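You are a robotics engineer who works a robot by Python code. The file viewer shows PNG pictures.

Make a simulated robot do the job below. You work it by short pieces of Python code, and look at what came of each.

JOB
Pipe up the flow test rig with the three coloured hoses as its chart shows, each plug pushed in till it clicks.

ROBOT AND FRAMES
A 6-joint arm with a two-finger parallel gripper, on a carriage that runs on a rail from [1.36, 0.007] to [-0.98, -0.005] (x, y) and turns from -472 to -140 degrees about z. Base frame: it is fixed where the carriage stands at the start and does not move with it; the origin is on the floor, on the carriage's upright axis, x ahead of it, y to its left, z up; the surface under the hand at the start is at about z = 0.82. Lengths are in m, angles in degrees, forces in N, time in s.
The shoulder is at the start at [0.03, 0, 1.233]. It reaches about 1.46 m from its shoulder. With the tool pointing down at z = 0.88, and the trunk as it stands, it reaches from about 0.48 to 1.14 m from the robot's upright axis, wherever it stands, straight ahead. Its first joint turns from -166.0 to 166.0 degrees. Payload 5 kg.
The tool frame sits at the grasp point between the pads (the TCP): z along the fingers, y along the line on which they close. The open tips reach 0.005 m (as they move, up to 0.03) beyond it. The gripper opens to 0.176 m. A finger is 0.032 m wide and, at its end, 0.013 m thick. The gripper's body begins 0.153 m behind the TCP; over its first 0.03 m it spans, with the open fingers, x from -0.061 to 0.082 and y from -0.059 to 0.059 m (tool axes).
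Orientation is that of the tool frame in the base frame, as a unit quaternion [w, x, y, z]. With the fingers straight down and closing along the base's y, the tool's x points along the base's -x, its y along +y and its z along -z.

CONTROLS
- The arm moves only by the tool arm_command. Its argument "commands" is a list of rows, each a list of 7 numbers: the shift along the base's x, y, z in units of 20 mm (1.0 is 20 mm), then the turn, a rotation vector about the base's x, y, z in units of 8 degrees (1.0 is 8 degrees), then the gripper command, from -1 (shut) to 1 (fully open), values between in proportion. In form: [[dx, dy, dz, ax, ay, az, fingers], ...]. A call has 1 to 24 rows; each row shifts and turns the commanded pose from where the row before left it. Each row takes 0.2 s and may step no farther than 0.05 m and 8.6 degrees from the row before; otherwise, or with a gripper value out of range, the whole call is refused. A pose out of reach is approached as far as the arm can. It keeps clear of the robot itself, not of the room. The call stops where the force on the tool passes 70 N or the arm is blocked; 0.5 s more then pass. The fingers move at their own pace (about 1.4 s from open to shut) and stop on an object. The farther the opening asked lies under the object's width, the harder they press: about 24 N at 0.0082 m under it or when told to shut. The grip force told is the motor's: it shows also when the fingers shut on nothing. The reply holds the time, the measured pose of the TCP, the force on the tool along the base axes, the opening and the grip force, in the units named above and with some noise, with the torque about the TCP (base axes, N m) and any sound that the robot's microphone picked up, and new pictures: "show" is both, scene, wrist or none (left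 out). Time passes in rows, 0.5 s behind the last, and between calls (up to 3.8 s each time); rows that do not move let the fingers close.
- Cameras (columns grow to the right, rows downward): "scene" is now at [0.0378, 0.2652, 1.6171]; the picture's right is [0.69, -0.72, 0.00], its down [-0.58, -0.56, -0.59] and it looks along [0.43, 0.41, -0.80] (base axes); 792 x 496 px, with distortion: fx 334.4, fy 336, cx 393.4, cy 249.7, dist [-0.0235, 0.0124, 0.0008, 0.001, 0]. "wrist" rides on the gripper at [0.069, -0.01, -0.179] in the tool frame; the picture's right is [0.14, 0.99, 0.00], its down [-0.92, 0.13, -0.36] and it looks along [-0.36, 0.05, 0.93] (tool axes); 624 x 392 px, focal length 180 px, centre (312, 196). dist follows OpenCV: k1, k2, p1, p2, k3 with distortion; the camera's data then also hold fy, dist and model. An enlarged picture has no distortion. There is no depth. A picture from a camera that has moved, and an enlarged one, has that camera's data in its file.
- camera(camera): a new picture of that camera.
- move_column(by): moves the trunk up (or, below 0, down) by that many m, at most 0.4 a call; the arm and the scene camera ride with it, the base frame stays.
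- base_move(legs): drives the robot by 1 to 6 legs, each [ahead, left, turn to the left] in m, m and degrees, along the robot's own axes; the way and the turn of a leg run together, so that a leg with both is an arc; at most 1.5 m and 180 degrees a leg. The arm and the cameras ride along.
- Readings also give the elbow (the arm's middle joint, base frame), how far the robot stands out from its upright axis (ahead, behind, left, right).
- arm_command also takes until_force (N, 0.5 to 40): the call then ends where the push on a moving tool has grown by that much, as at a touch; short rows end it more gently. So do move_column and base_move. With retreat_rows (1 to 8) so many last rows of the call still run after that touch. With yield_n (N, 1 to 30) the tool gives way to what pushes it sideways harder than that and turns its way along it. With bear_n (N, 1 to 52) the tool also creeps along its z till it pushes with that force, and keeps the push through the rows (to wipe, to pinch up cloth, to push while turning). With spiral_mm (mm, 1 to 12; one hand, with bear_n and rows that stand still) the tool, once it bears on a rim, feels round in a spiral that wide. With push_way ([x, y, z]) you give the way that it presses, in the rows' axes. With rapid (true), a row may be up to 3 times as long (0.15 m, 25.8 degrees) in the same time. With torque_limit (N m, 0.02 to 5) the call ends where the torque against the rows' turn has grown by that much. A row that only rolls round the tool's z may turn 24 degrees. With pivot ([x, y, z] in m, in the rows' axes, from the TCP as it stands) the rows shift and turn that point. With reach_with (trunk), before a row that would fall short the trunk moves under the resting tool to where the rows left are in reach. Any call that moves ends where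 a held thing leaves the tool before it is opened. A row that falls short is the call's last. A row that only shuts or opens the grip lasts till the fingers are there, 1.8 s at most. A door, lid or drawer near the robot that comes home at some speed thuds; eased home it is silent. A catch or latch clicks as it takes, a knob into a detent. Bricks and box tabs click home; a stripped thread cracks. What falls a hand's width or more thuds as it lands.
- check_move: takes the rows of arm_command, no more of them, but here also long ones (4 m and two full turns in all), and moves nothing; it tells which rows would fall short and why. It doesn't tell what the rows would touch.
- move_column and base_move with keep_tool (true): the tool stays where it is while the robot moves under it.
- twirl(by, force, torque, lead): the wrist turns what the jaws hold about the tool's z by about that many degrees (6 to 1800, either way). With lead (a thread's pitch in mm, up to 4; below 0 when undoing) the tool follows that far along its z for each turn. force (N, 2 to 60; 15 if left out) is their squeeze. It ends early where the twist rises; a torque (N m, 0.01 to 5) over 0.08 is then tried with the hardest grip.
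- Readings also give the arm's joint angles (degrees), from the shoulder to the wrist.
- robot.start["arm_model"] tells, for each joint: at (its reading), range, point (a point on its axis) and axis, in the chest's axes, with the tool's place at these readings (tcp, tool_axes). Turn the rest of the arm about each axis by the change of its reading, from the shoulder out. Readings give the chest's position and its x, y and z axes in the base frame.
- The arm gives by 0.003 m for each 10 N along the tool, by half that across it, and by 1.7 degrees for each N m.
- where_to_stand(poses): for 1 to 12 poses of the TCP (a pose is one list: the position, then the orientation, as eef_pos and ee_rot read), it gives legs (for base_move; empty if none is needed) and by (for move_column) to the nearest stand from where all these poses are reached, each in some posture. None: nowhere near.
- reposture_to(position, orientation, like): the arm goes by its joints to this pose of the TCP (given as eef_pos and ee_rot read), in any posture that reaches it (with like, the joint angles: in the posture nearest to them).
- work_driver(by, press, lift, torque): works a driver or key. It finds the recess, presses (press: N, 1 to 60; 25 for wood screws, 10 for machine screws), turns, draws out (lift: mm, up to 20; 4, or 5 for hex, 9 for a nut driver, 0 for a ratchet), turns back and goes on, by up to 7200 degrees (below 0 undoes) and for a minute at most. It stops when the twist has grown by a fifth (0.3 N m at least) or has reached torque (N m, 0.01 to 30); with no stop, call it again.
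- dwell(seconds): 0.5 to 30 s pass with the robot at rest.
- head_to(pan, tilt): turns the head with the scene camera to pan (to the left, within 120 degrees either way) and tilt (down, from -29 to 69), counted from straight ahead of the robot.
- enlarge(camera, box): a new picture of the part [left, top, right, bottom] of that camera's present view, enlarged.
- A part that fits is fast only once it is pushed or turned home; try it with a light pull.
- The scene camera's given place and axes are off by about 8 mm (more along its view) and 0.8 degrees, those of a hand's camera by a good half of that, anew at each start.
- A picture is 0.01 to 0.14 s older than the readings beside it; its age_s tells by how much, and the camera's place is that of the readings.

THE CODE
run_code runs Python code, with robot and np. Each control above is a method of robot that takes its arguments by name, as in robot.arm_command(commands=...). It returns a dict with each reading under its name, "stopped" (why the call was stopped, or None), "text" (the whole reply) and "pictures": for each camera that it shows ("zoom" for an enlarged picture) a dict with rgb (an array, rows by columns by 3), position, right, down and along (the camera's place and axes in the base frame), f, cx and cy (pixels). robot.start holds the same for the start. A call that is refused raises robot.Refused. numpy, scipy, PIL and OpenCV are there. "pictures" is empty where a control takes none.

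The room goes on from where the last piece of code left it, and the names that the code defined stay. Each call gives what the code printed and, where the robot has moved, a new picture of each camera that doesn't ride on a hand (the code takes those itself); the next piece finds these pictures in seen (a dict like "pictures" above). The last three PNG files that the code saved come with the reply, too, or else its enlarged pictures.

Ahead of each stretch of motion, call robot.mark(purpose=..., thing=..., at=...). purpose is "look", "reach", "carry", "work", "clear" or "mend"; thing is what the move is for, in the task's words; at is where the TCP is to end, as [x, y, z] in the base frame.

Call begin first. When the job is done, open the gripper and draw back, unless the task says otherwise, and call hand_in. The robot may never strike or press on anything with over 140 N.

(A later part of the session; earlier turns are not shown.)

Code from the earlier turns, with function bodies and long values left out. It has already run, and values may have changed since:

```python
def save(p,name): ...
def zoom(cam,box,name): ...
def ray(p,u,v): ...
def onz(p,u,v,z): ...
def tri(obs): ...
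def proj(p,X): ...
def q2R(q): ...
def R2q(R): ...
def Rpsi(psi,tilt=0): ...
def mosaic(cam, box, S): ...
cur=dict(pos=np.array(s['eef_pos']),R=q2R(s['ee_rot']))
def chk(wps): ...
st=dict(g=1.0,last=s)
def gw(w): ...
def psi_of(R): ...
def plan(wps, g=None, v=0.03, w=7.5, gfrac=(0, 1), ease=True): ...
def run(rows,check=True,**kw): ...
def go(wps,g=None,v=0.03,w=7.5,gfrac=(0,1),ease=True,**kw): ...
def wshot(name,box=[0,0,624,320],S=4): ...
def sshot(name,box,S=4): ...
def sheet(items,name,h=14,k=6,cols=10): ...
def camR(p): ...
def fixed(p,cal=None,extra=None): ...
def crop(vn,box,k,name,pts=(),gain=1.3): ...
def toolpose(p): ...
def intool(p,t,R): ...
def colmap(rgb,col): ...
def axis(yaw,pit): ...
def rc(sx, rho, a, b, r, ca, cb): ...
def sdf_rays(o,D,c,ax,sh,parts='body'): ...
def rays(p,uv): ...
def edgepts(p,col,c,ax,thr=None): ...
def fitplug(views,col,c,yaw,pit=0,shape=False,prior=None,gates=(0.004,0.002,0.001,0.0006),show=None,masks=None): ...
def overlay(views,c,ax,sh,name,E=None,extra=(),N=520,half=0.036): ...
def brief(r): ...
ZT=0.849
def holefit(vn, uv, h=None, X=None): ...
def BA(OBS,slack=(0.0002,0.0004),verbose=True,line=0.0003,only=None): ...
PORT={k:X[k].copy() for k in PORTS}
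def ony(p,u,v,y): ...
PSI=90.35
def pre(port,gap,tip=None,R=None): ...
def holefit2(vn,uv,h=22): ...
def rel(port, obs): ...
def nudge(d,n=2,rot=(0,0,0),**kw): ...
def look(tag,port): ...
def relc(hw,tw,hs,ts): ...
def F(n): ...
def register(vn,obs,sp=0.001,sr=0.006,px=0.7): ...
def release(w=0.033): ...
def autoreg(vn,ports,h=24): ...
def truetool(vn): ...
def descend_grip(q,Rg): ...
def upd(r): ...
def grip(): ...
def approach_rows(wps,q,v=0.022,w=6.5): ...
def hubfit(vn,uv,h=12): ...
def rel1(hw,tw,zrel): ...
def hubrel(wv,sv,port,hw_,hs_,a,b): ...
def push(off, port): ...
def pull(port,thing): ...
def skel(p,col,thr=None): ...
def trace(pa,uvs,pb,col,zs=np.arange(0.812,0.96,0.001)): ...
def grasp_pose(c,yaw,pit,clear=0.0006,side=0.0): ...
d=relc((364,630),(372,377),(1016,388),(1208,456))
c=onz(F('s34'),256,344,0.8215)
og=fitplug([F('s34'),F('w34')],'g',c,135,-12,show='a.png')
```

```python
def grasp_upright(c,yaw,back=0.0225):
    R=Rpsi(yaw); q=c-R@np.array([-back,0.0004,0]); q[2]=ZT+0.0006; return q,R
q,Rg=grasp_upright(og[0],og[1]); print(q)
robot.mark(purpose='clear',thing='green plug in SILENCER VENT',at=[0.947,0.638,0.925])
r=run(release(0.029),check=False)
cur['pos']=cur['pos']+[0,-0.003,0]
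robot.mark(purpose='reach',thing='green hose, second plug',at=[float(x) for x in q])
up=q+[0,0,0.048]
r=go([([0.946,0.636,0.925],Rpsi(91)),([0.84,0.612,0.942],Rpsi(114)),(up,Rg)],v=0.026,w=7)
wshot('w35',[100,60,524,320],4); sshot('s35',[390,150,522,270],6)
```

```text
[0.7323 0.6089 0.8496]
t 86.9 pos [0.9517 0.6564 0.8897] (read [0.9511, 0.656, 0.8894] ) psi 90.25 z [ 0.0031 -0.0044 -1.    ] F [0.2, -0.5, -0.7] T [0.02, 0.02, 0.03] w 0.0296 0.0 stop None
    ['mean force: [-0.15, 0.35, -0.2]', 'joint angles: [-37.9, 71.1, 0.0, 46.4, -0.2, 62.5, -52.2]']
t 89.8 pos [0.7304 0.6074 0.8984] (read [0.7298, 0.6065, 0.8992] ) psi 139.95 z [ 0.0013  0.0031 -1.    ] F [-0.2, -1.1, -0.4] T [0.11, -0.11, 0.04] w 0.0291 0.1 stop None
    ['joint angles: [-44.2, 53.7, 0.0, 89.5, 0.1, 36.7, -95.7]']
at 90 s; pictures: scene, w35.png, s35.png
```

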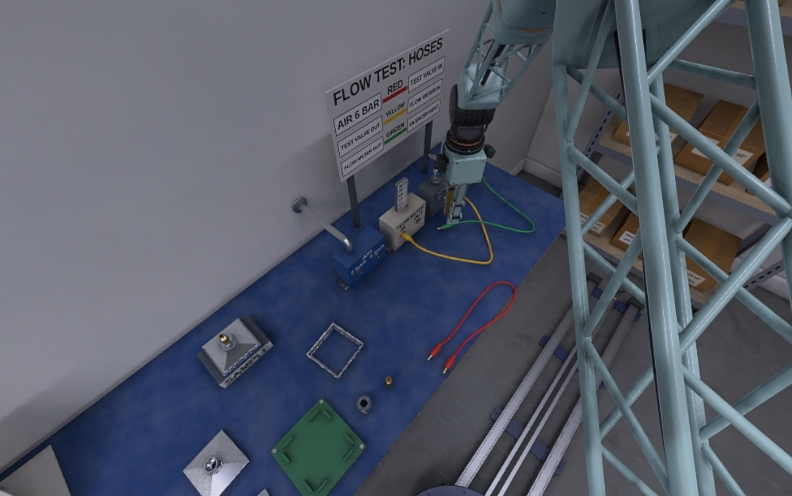

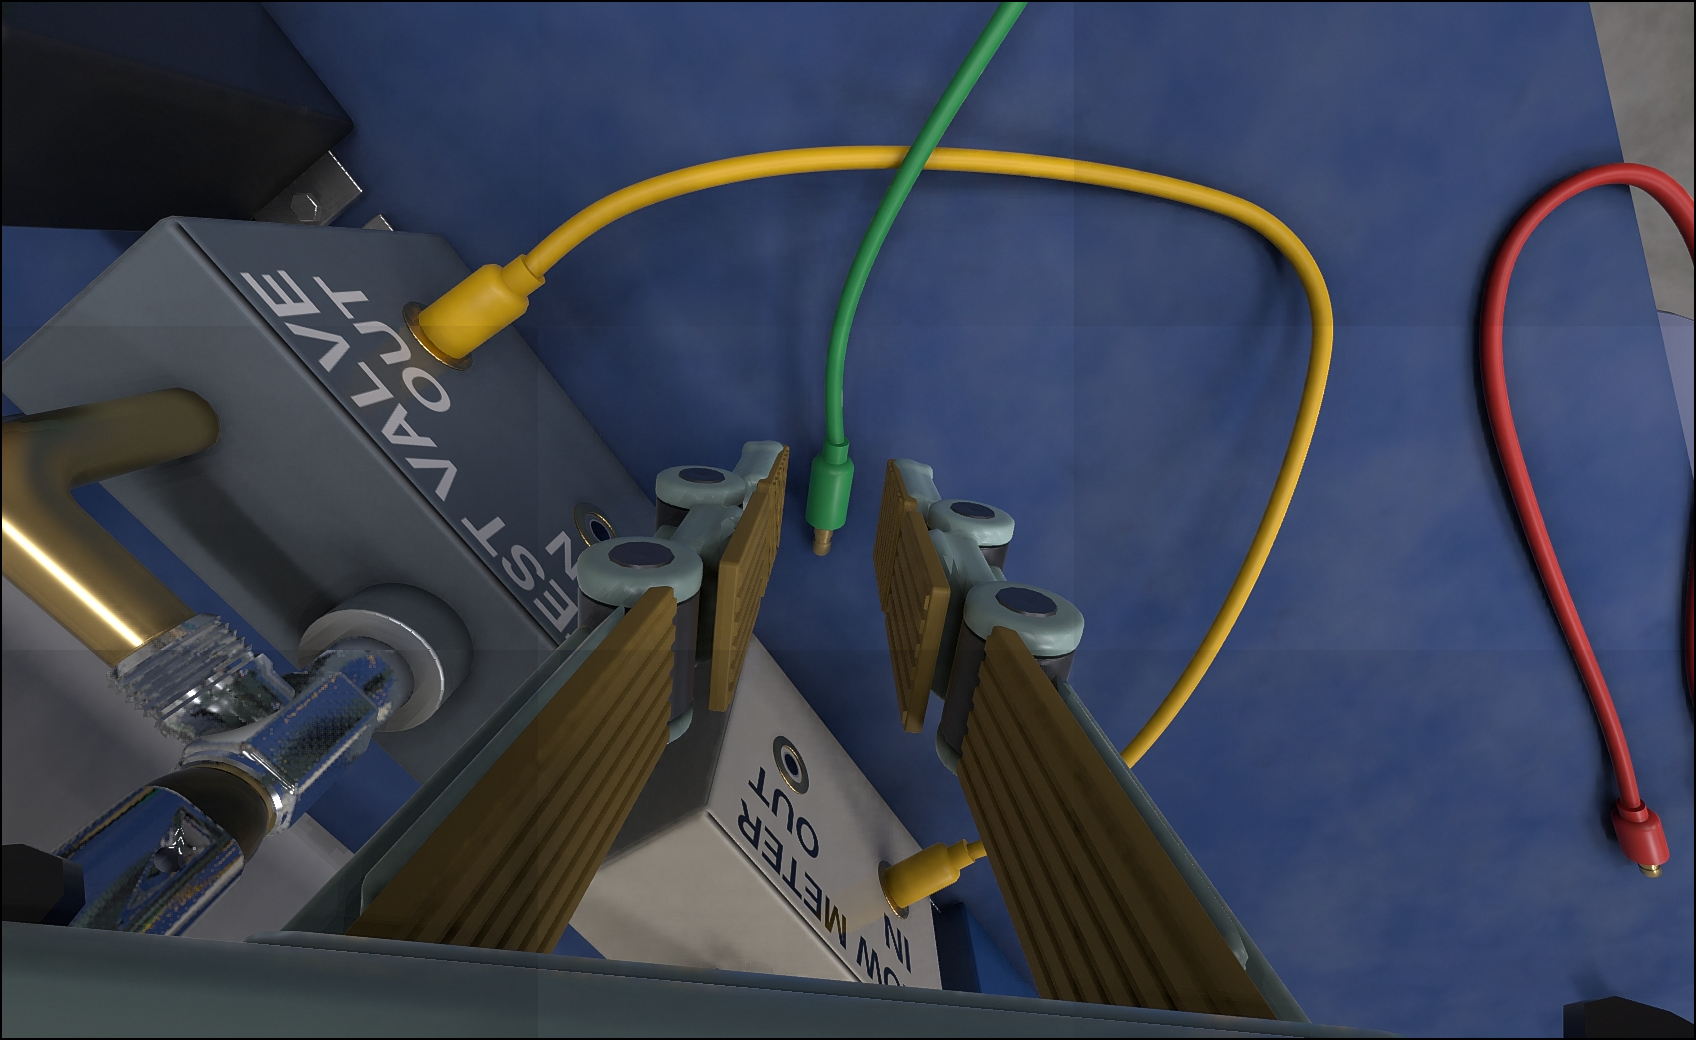

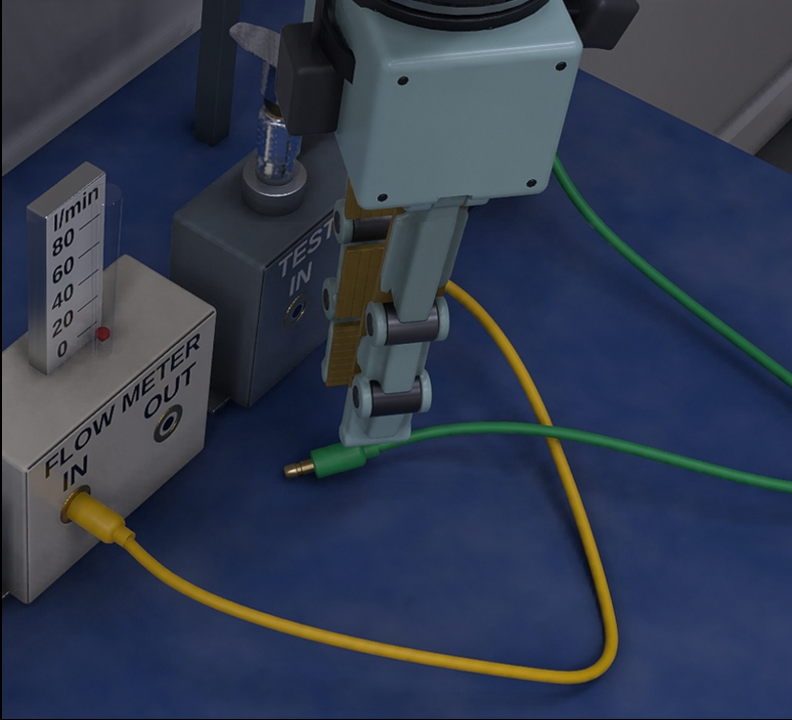

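```python
register('s35',[(PORT[k],holefit('s35',uv,h)) for k,uv,h in (('vin',(296,310),10),('fout',(168,423),10))],sp=0.001,sr=0.001)
register('w35',[(PORT['fout'],holefit('w35',(790,764),20)),(og[0]+axis(*np.radians(og[1:3]))*0.0128,(821,548))])
og=fitplug([F('s35'),F('w35'),F('w34')],'g',*og[:3],show='a.png')
t,R=truetool('w35'); print(t,cur['pos'],R.T@(og[0]-t))
q,Rg=grasp_upright(og[0],og[1]); print(q)
```

```text
s35 shift mm [ 0.03 -0.32  0.04] deg [ 0.02 -0.   -0.  ] res [-0.3  0.   0.3 -0.1]
w35 shift mm [-0.16 -0.02 -0.4 ] deg [-0.02 -0.05  0.2 ] res [-0.2  0.2  0.2 -0.2]
c [0.7151 0.623  0.8213] yaw 139.8 pit -16.1 n [151, 129, 96] rms mm 0.144 bias [-0.1763 -0.047  -0.2591] 
[0.7313 0.6085 0.898 ] [0.7304 0.6074 0.8984] [-0.0217 -0.0003  0.0767]
[0.7325 0.6088 0.8496]
at 90 s; pictures: a.png
```

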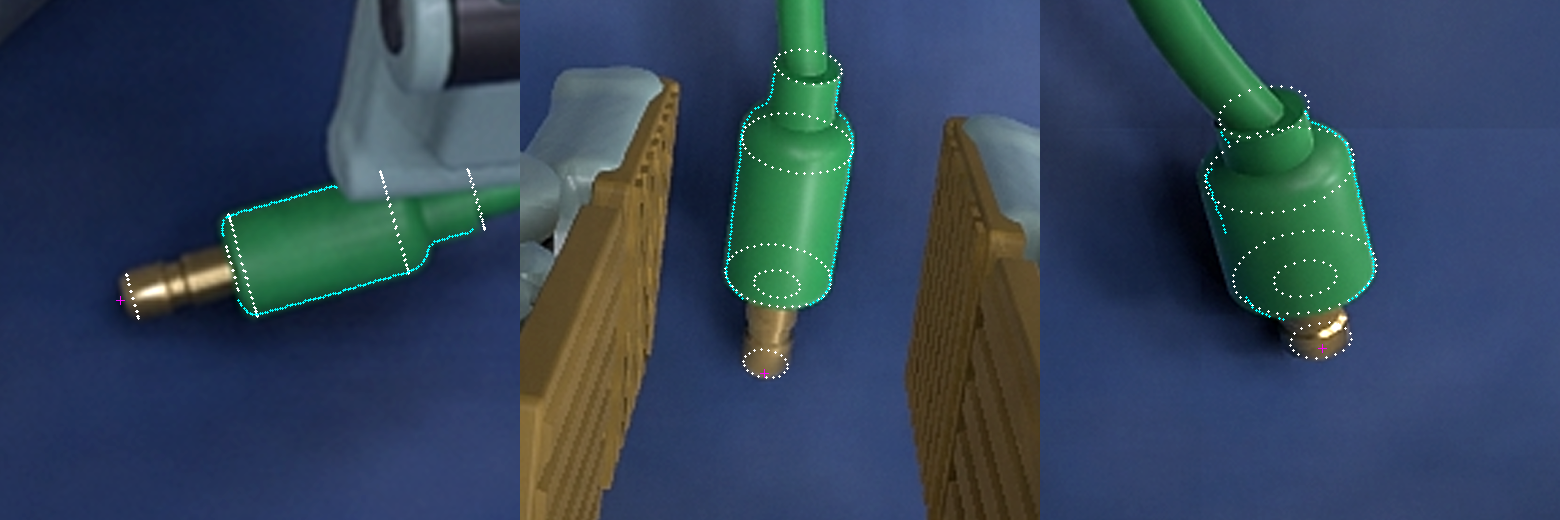

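```python
cur['pos']=(t*2+cur['pos'])/3
r=go([(q+[0,0,0.008],Rg)],v=0.018)
g=st['g']
r=run([[0,0,-0.1,0,0,0,g]]*3+[[0,0,-0.05,0,0,0,g]]*2,check=False,until_force=3)
wshot('w36',[260,165,364,230],6)
r=run([[0,0,0,0,0,0,-1]],check=False)
wshot('w37',[260,165,364,230],6); sshot('s37',[390,180,522,263],6)
```

```text
t 90.9 pos [0.7348 0.6096 0.8588] (read [0.7344, 0.6089, 0.8589] ) psi 139.77 z [-0.008  -0.0013 -1.    ] F [-0.4, 0.9, -0.2] T [0.01, 0.03, 0.0] w 0.0297 0.1 stop None
    ['joint angles: [-44.0, 56.7, 0.0, 88.2, 0.4, 35.5, -96.1]']
t 92.4 pos [0.7332 0.609  0.8501] (read [0.733, 0.6087, 0.8498] ) psi 139.75 z [-0.0068 -0.0011 -1.    ] F [0.2, 0.3, 0.2] T [-0.01, 0.03, -0.02] w 0.0291 0.0 stop None
    ['joint angles: [-44.1, 57.3, 0.0, 88.4, 0.4, 34.7, -96.0]']
t 93.2 pos [0.7331 0.6089 0.8505] (read [0.7329, 0.6086, 0.8502] ) psi 139.75 z [-0.0063 -0.0001 -1.    ] F [-0.3, 0.4, -0.8] T [-0.01, -0.01, 0.0] w 0.0149 23.7 stop None
    ['mean force: [-0.08, -0.35, -0.23]', 'joint angles: [-44.1, 57.3, 0.0, 88.4, 0.4, 34.7, -96.0]']
at 93 s; pictures: scene, w36.png, w37.png, s37.png
```

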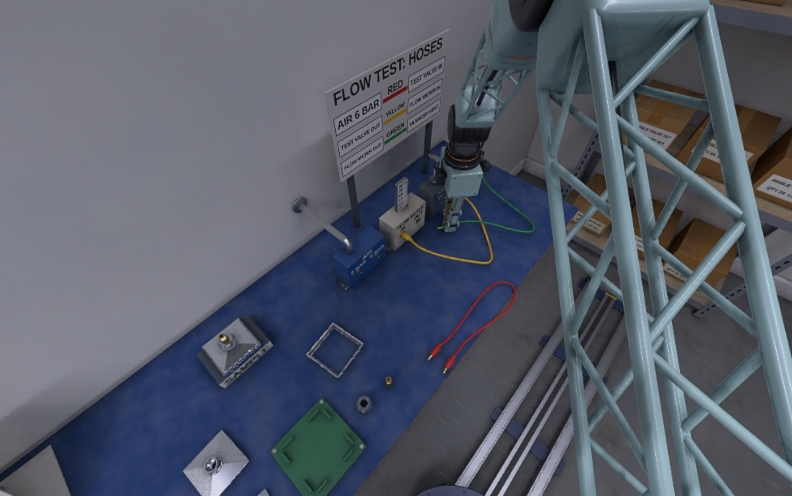

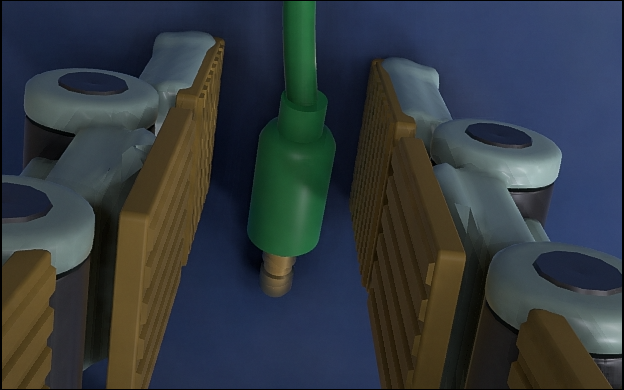

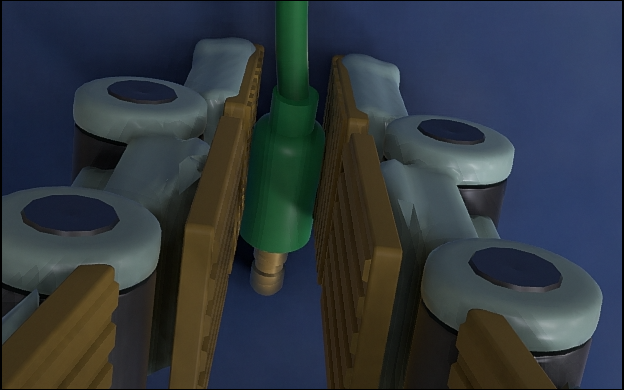

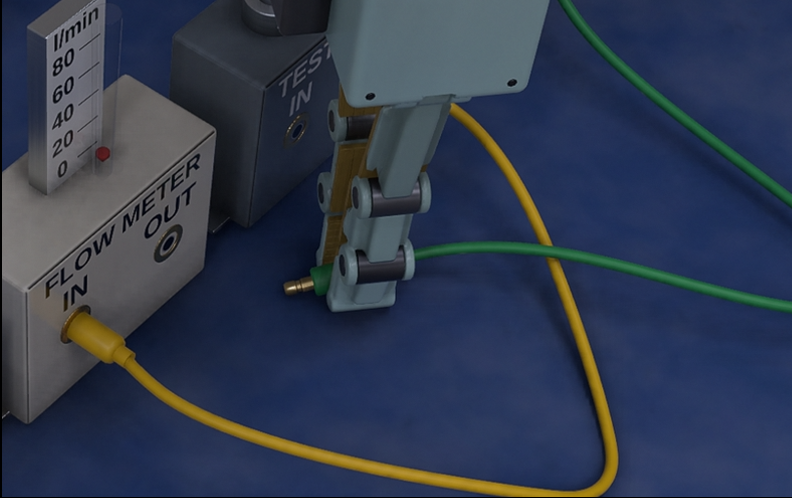

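```python
TIP=np.array([-0.0380,0.0003,0.0336]); Rin=Rpsi(PSI,-16.4)
def approach_rows(wps,q,Rin,v=0.022,w=6.5):
    ax=axis(np.radians(PSI),0)
    rows=plan(wps+[(q-ax*0.012,Rin)],v=v,w=w)
    g=rows[-1][6]
    return rows+[[float(x) for x in ax*d/0.02]+[0,0,0,g] for d in (0.006,0.004,0.002)]
q=pre('fout',0.007,TIP,Rin); print(q)
robot.mark(purpose='carry',thing='green hose plug to FLOW METER OUT',at=[float(q[0]),float(q[1])+0.023,float(q[2])])
r=run(approach_rows([([0.724,0.604,0.876],Rpsi(134,-3)),([0.68,0.601,0.887],Rpsi(105,-12))],q,Rin))
look('38','fout')
```

```text
[0.6567 0.6217 0.8855]
t 96.1 pos [0.6576 0.6215 0.8844] (read [0.6571, 0.6212, 0.8847] ) psi 90.40 z [-0.0085  0.283  -0.9591] F [0.9, 0.7, 0.3] T [-0.01, 0.01, 0.04] w 0.0149 24.2 stop None
    ['joint angles: [-43.6, 50.2, 0.0, 105.6, 43.5, 17.7, -87.6]']
crop ('w38', 's38', 313, 241, 'fout')
at 97 s; pictures: scene, w38.png, s38.png, a.png
```

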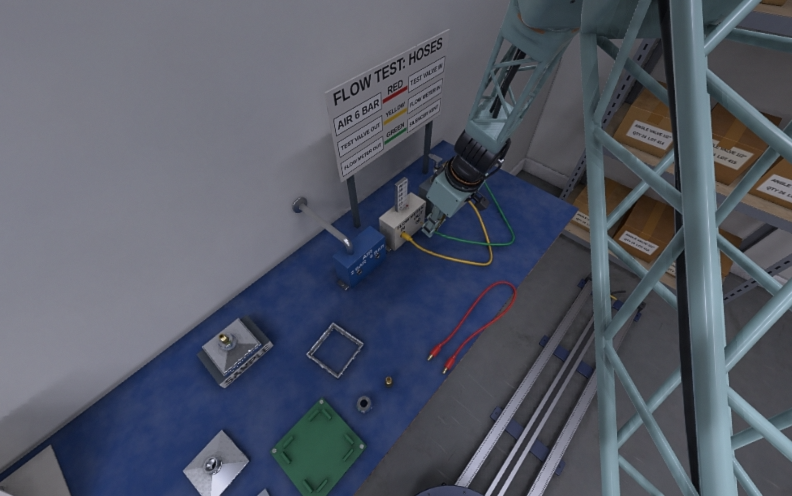

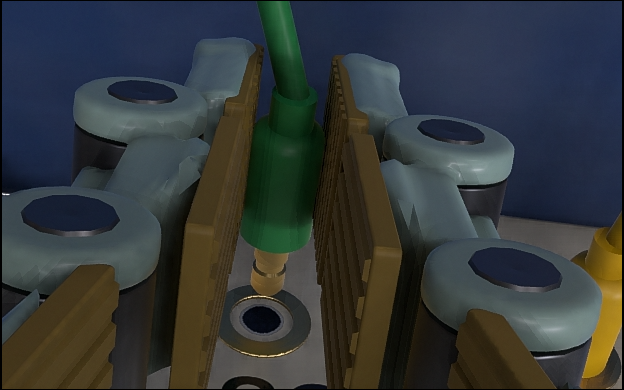

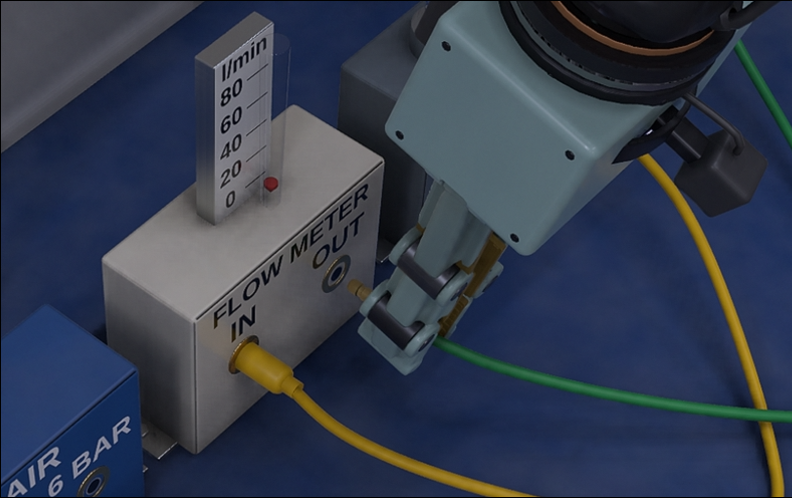

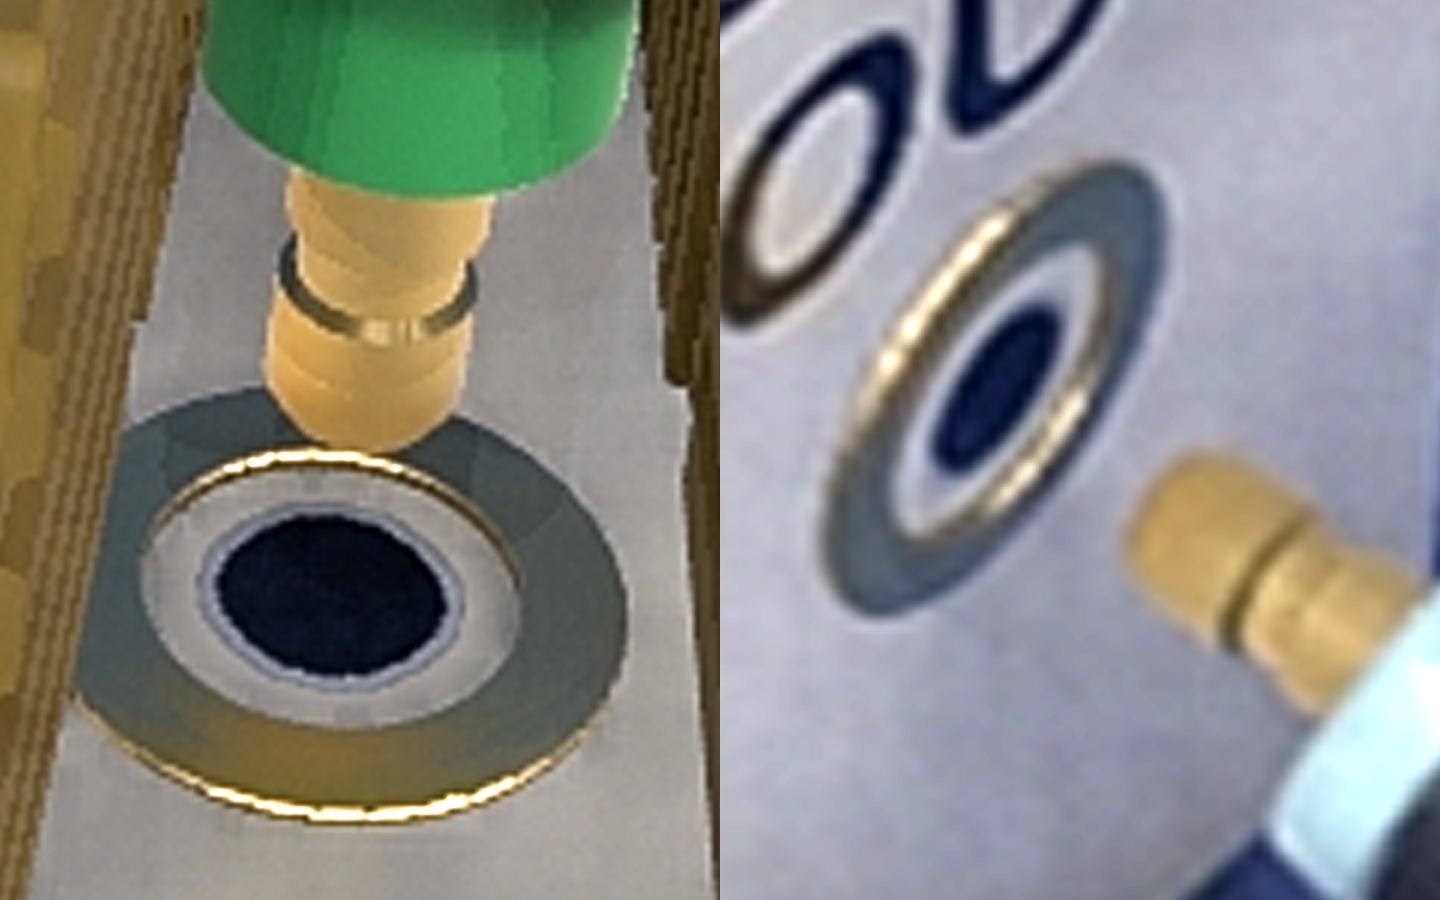

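```python
d=relc((331,595),(366,356),(997,389),(1208,537))
if abs(d[0])<2.5 and abs(d[2])<2.5:
    robot.mark(purpose='work',thing='push green plug into FLOW METER OUT',at=[0.657,0.645,0.8855])
    r,ok=push(d,'fout'); print(ok)
    look('39','fout')
```

```text
dome centre - socket, mm [  0.07   -11.4355  -0.6828] [0.05 0.05]
t 98.5 pos [0.6571 0.6353 0.8857] (read [0.6567, 0.6355, 0.8859] ) psi 90.42 z [-0.0091  0.2825 -0.9592] F [-0.8, -3.3, 0.3] T [-0.02, 0.03, 0.1] w 0.0149 23.6 stop None
    ['joint angles: [-44.4, 50.6, 0.0, 104.2, 41.0, 18.4, -84.3]']
depth 5.533852437894083
t 101.1 pos [0.6557 0.6463 0.8856] (read [0.6548, 0.6471, 0.8858] ) psi 90.11 z [ 0.0001  0.2746 -0.9616] F [0.1, -6.3, -2.2] T [0.76, -0.33, -0.13] w 0.0149 23.5 stop stopped in row 10: the force on the tool changed by as much as was asked; the commanded pose now lies on the row's line, as far along as the tool got
    ['joint angles: [-45.3, 50.8, 0.0, 102.9, 36.6, 18.6, -78.8]', 'heard: snap', "stopped in row 10: the force on the tool changed by as much as was asked; the commanded pose now lies on the row's line, as far along as the tool got"]
depth 16.544064126642578
True
crop ('w39', 's39', 312, 241, 'fout')
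at 101 s; pictures: scene, w39.png, s39.png, a.png
```

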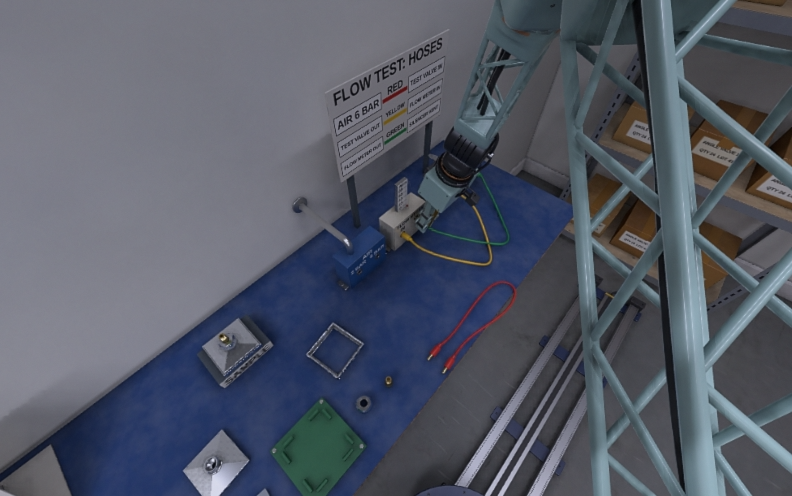

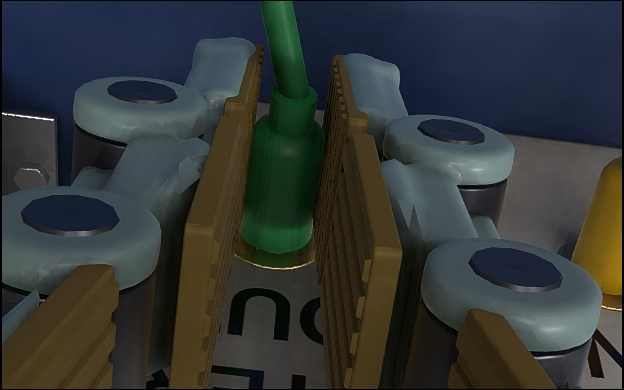

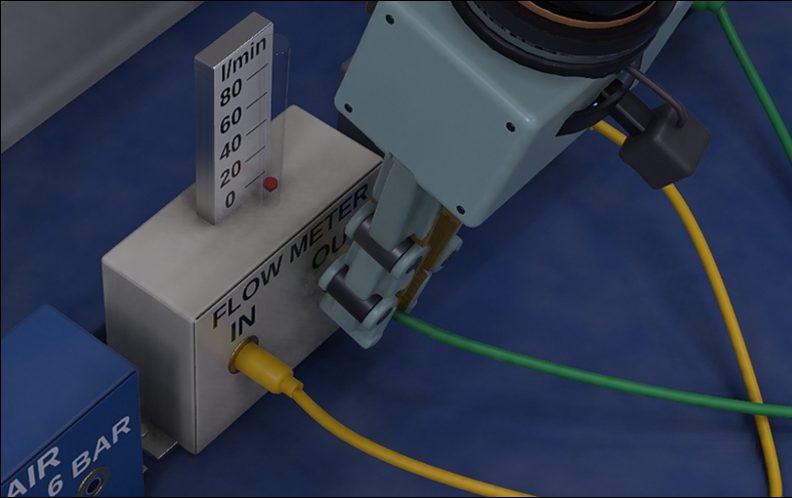

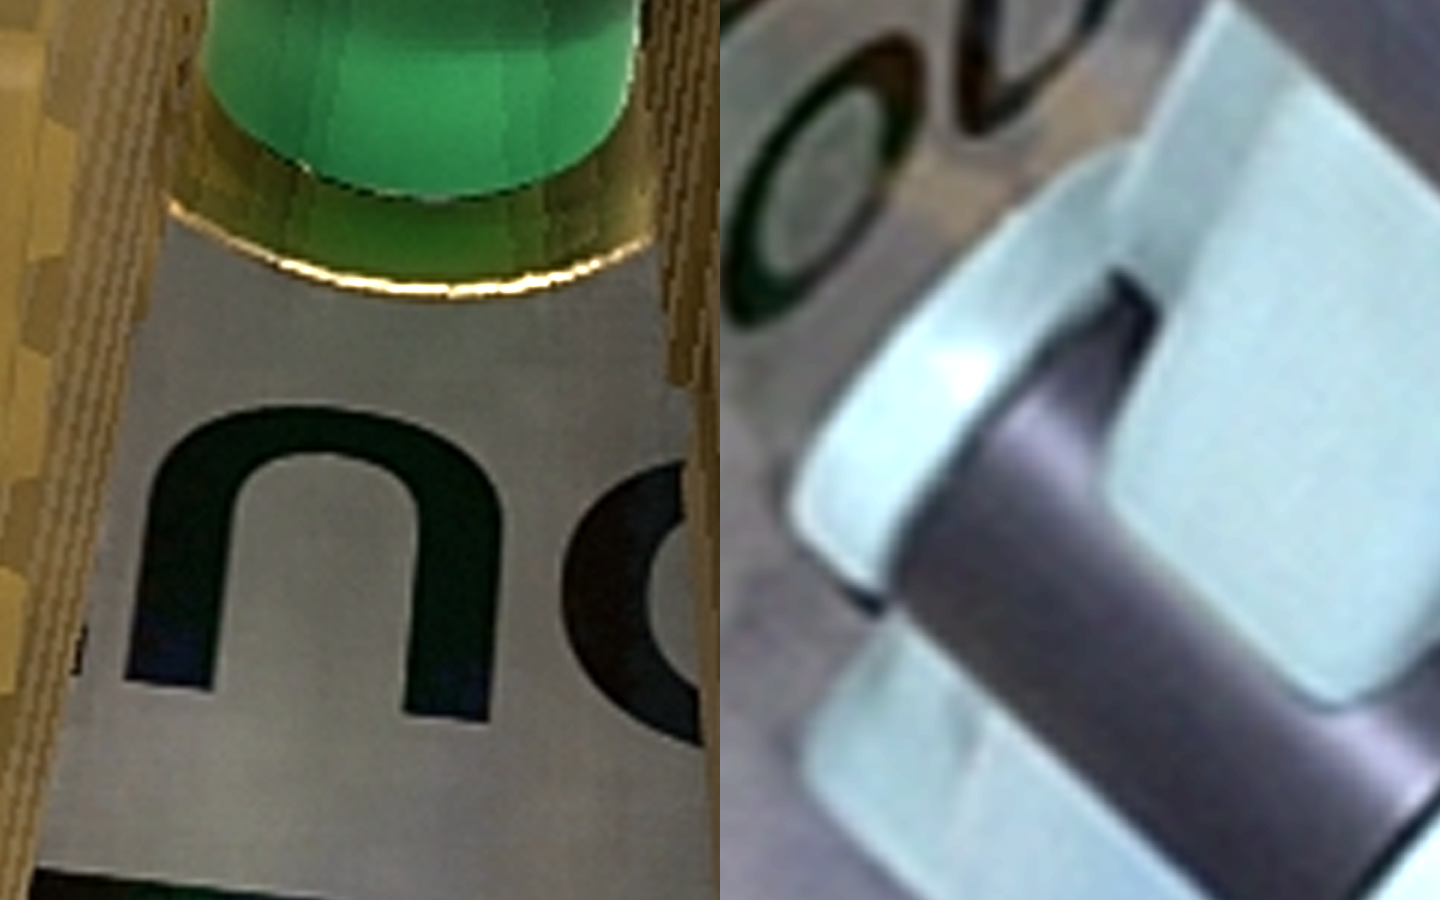

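```python
r=pull('fout','light pull on green plug in FLOW METER OUT')
look('40','fout'); sshot('s40b',[380,150,560,390],5)
```

```text
t 102.7 pos [0.6562 0.6442 0.8853] (read [0.6562, 0.6443, 0.8849] ) psi 90.35 z [ 0.0046  0.295  -0.9555] F [-0.7, 1.0, -2.6] T [-0.2, -0.01, 0.06] w 0.0149 23.4 stop None
    ['mean force: [0.05, 1.99, -0.85]', 'joint angles: [-44.9, 50.7, 0.0, 104.4, 45.2, 17.0, -88.0]']
crop ('w40', 's40', 308, 241, 'fout')
at 103 s; pictures: scene, s40.png, a.png, s40b.png
```

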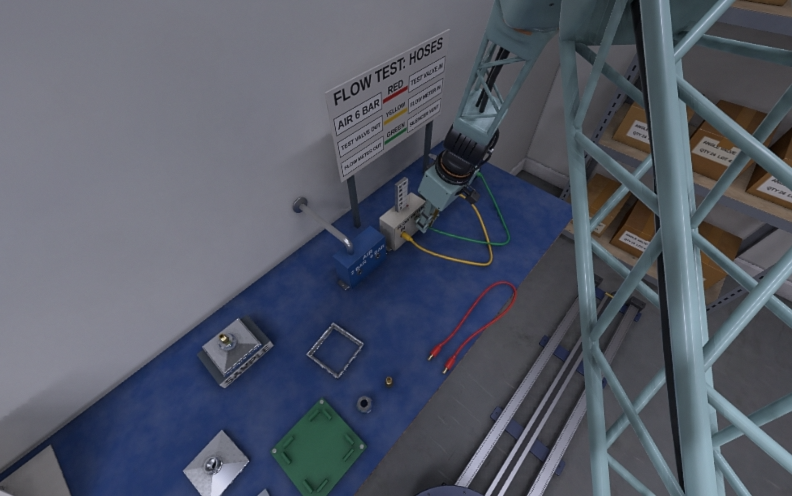

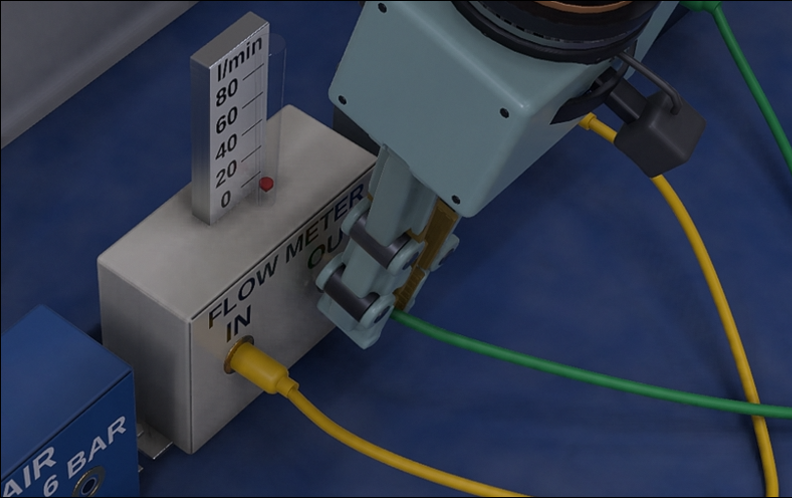

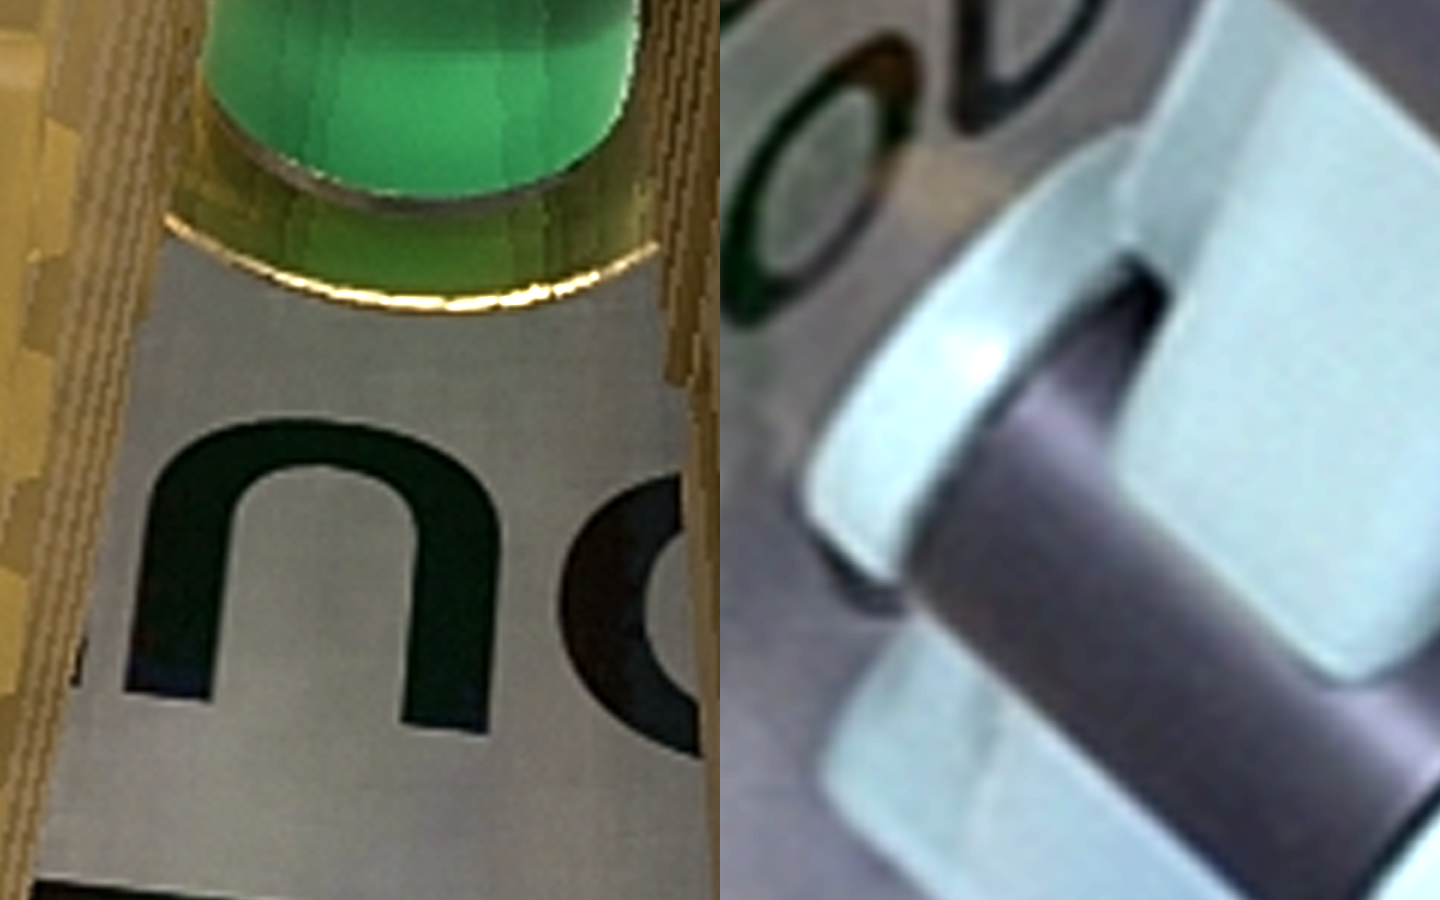

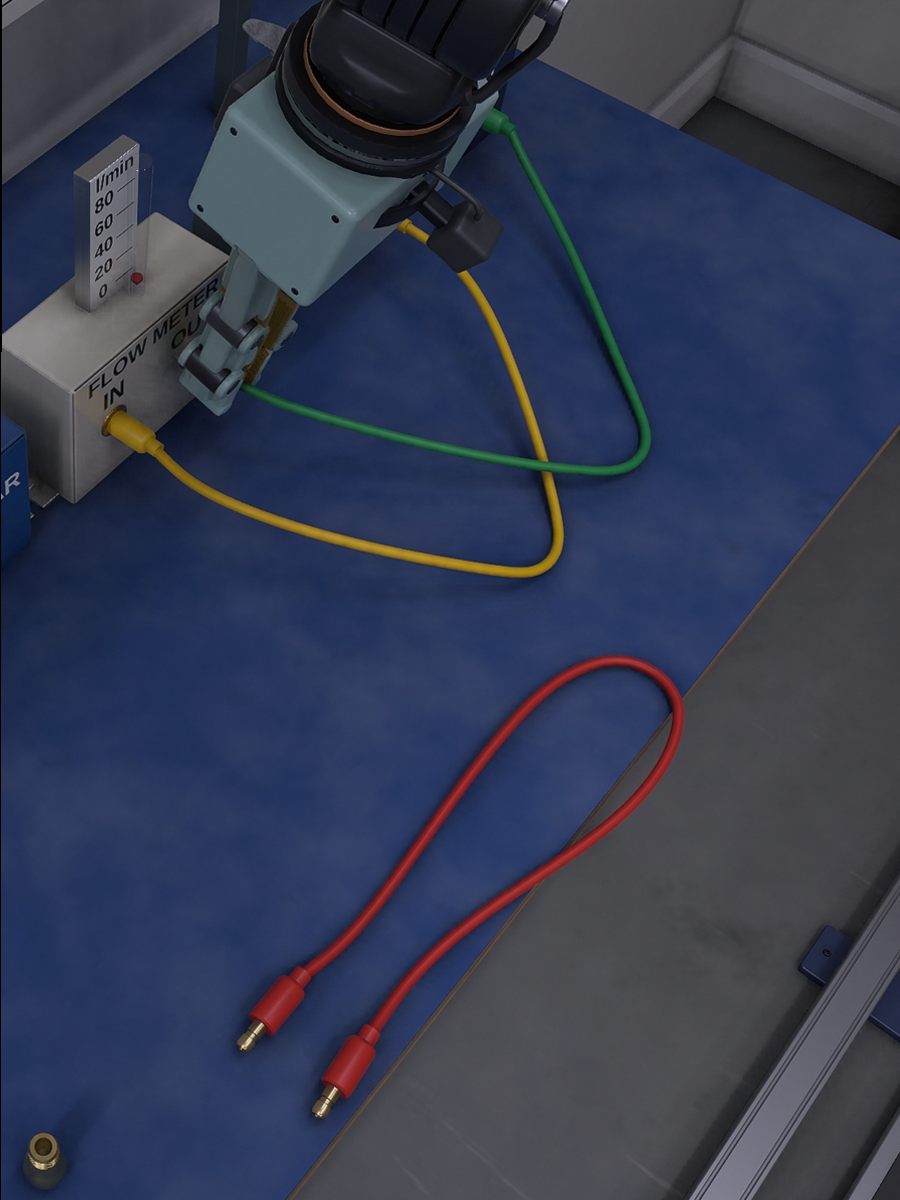

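```python
g=st['g']
r=run([[0,-0.04,0,0,0,0,g]]*2+[[0,0,0,0,0,0,g]]*2,check=False,until_force=6)
look('41','fout')
```

```text
t 104.3 pos [0.6568 0.6442 0.8855] (read [0.6569, 0.6446, 0.8853] ) psi 90.50 z [-0.0019  0.2713 -0.9625] F [3.2, 1.3, 6.4] T [-0.53, 0.37, 0.1] w 0.0149 24.1 stop stopped in row 3: the force on the tool changed by as much as was asked; the commanded pose now lies on the row's line, as far along as the tool got
    ['joint angles: [-45.1, 50.7, 0.0, 103.3, 37.7, 18.3, -80.4]', "stopped in row 3: the force on the tool changed by as much as was asked; the commanded pose now lies on the row's line, as far along as the tool got"]
crop ('w41', 's41', 308, 241, 'fout')
at 104 s; pictures: scene, w41.png, s41.png, a.png
```

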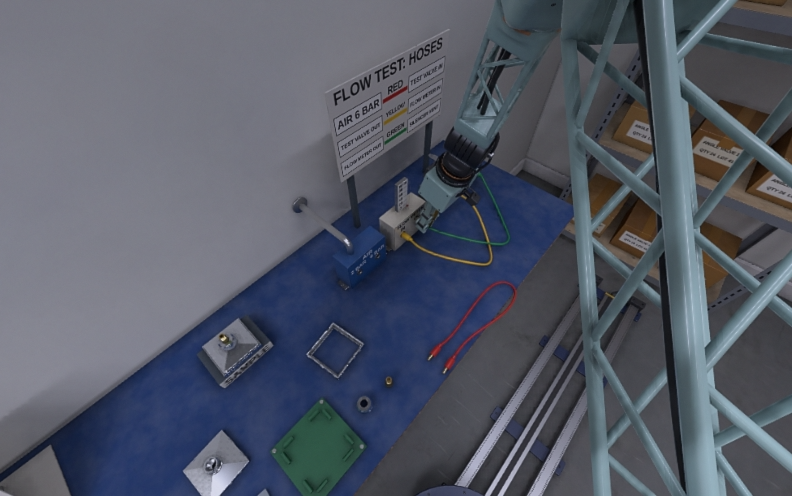

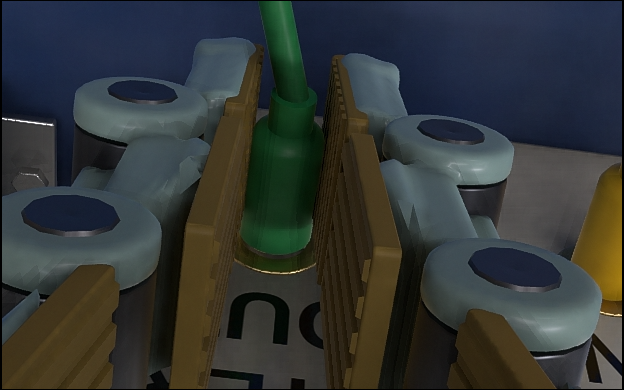

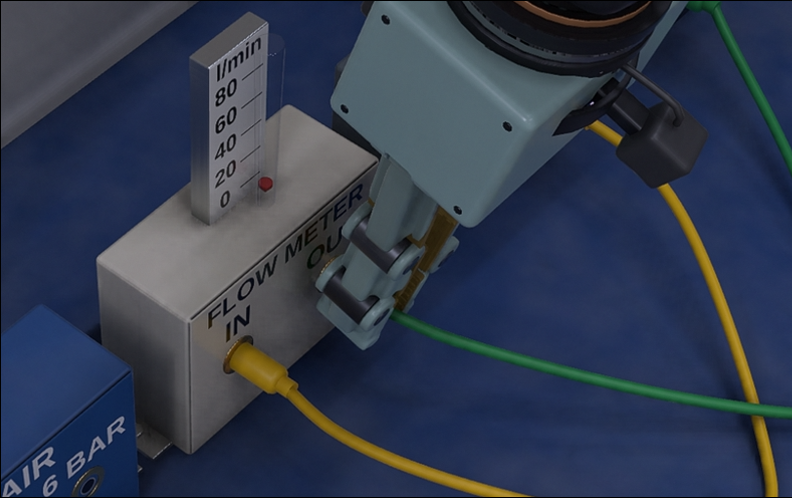

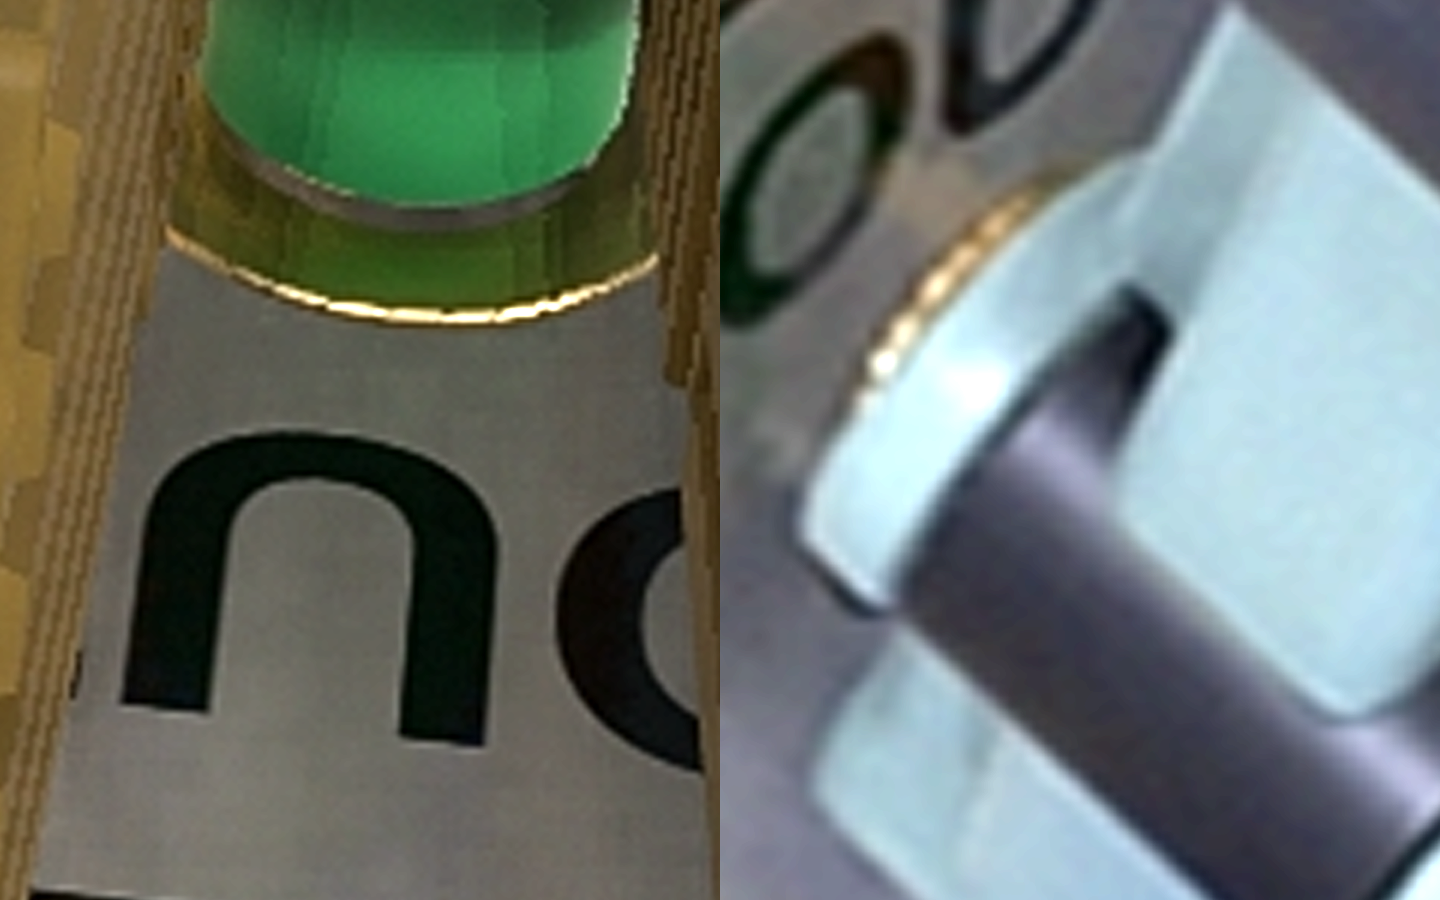

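```python
robot.mark(purpose='work',thing='press green plug home in FLOW METER OUT',at=[0.6565,0.6463,0.8855])
r=run([[0,0.075,0,0,0,0,g]]*6,check=False,until_force=18)
look('42','fout')
```

```text
t 105.8 pos [0.6572 0.6453 0.8846] (read [0.6567, 0.6454, 0.8856] ) psi 90.67 z [ 0.0178  0.3015 -0.9533] F [-4.9, -0.3, -5.3] T [1.17, -0.49, 0.0] w 0.0149 23.9 stop stopped in row 5: the force on the tool changed by as much as was asked; the commanded pose now lies on the row's line, as far along as the tool got
    ['joint angles: [-45.1, 50.6, 0.0, 104.5, 44.4, 16.5, -87.2]', "stopped in row 5: the force on the tool changed by as much as was asked; the commanded pose now lies on the row's line, as far along as the tool got"]
crop ('w42', 's42', 312, 241, 'fout')
at 106 s; pictures: scene, w42.png, s42.png, a.png
```

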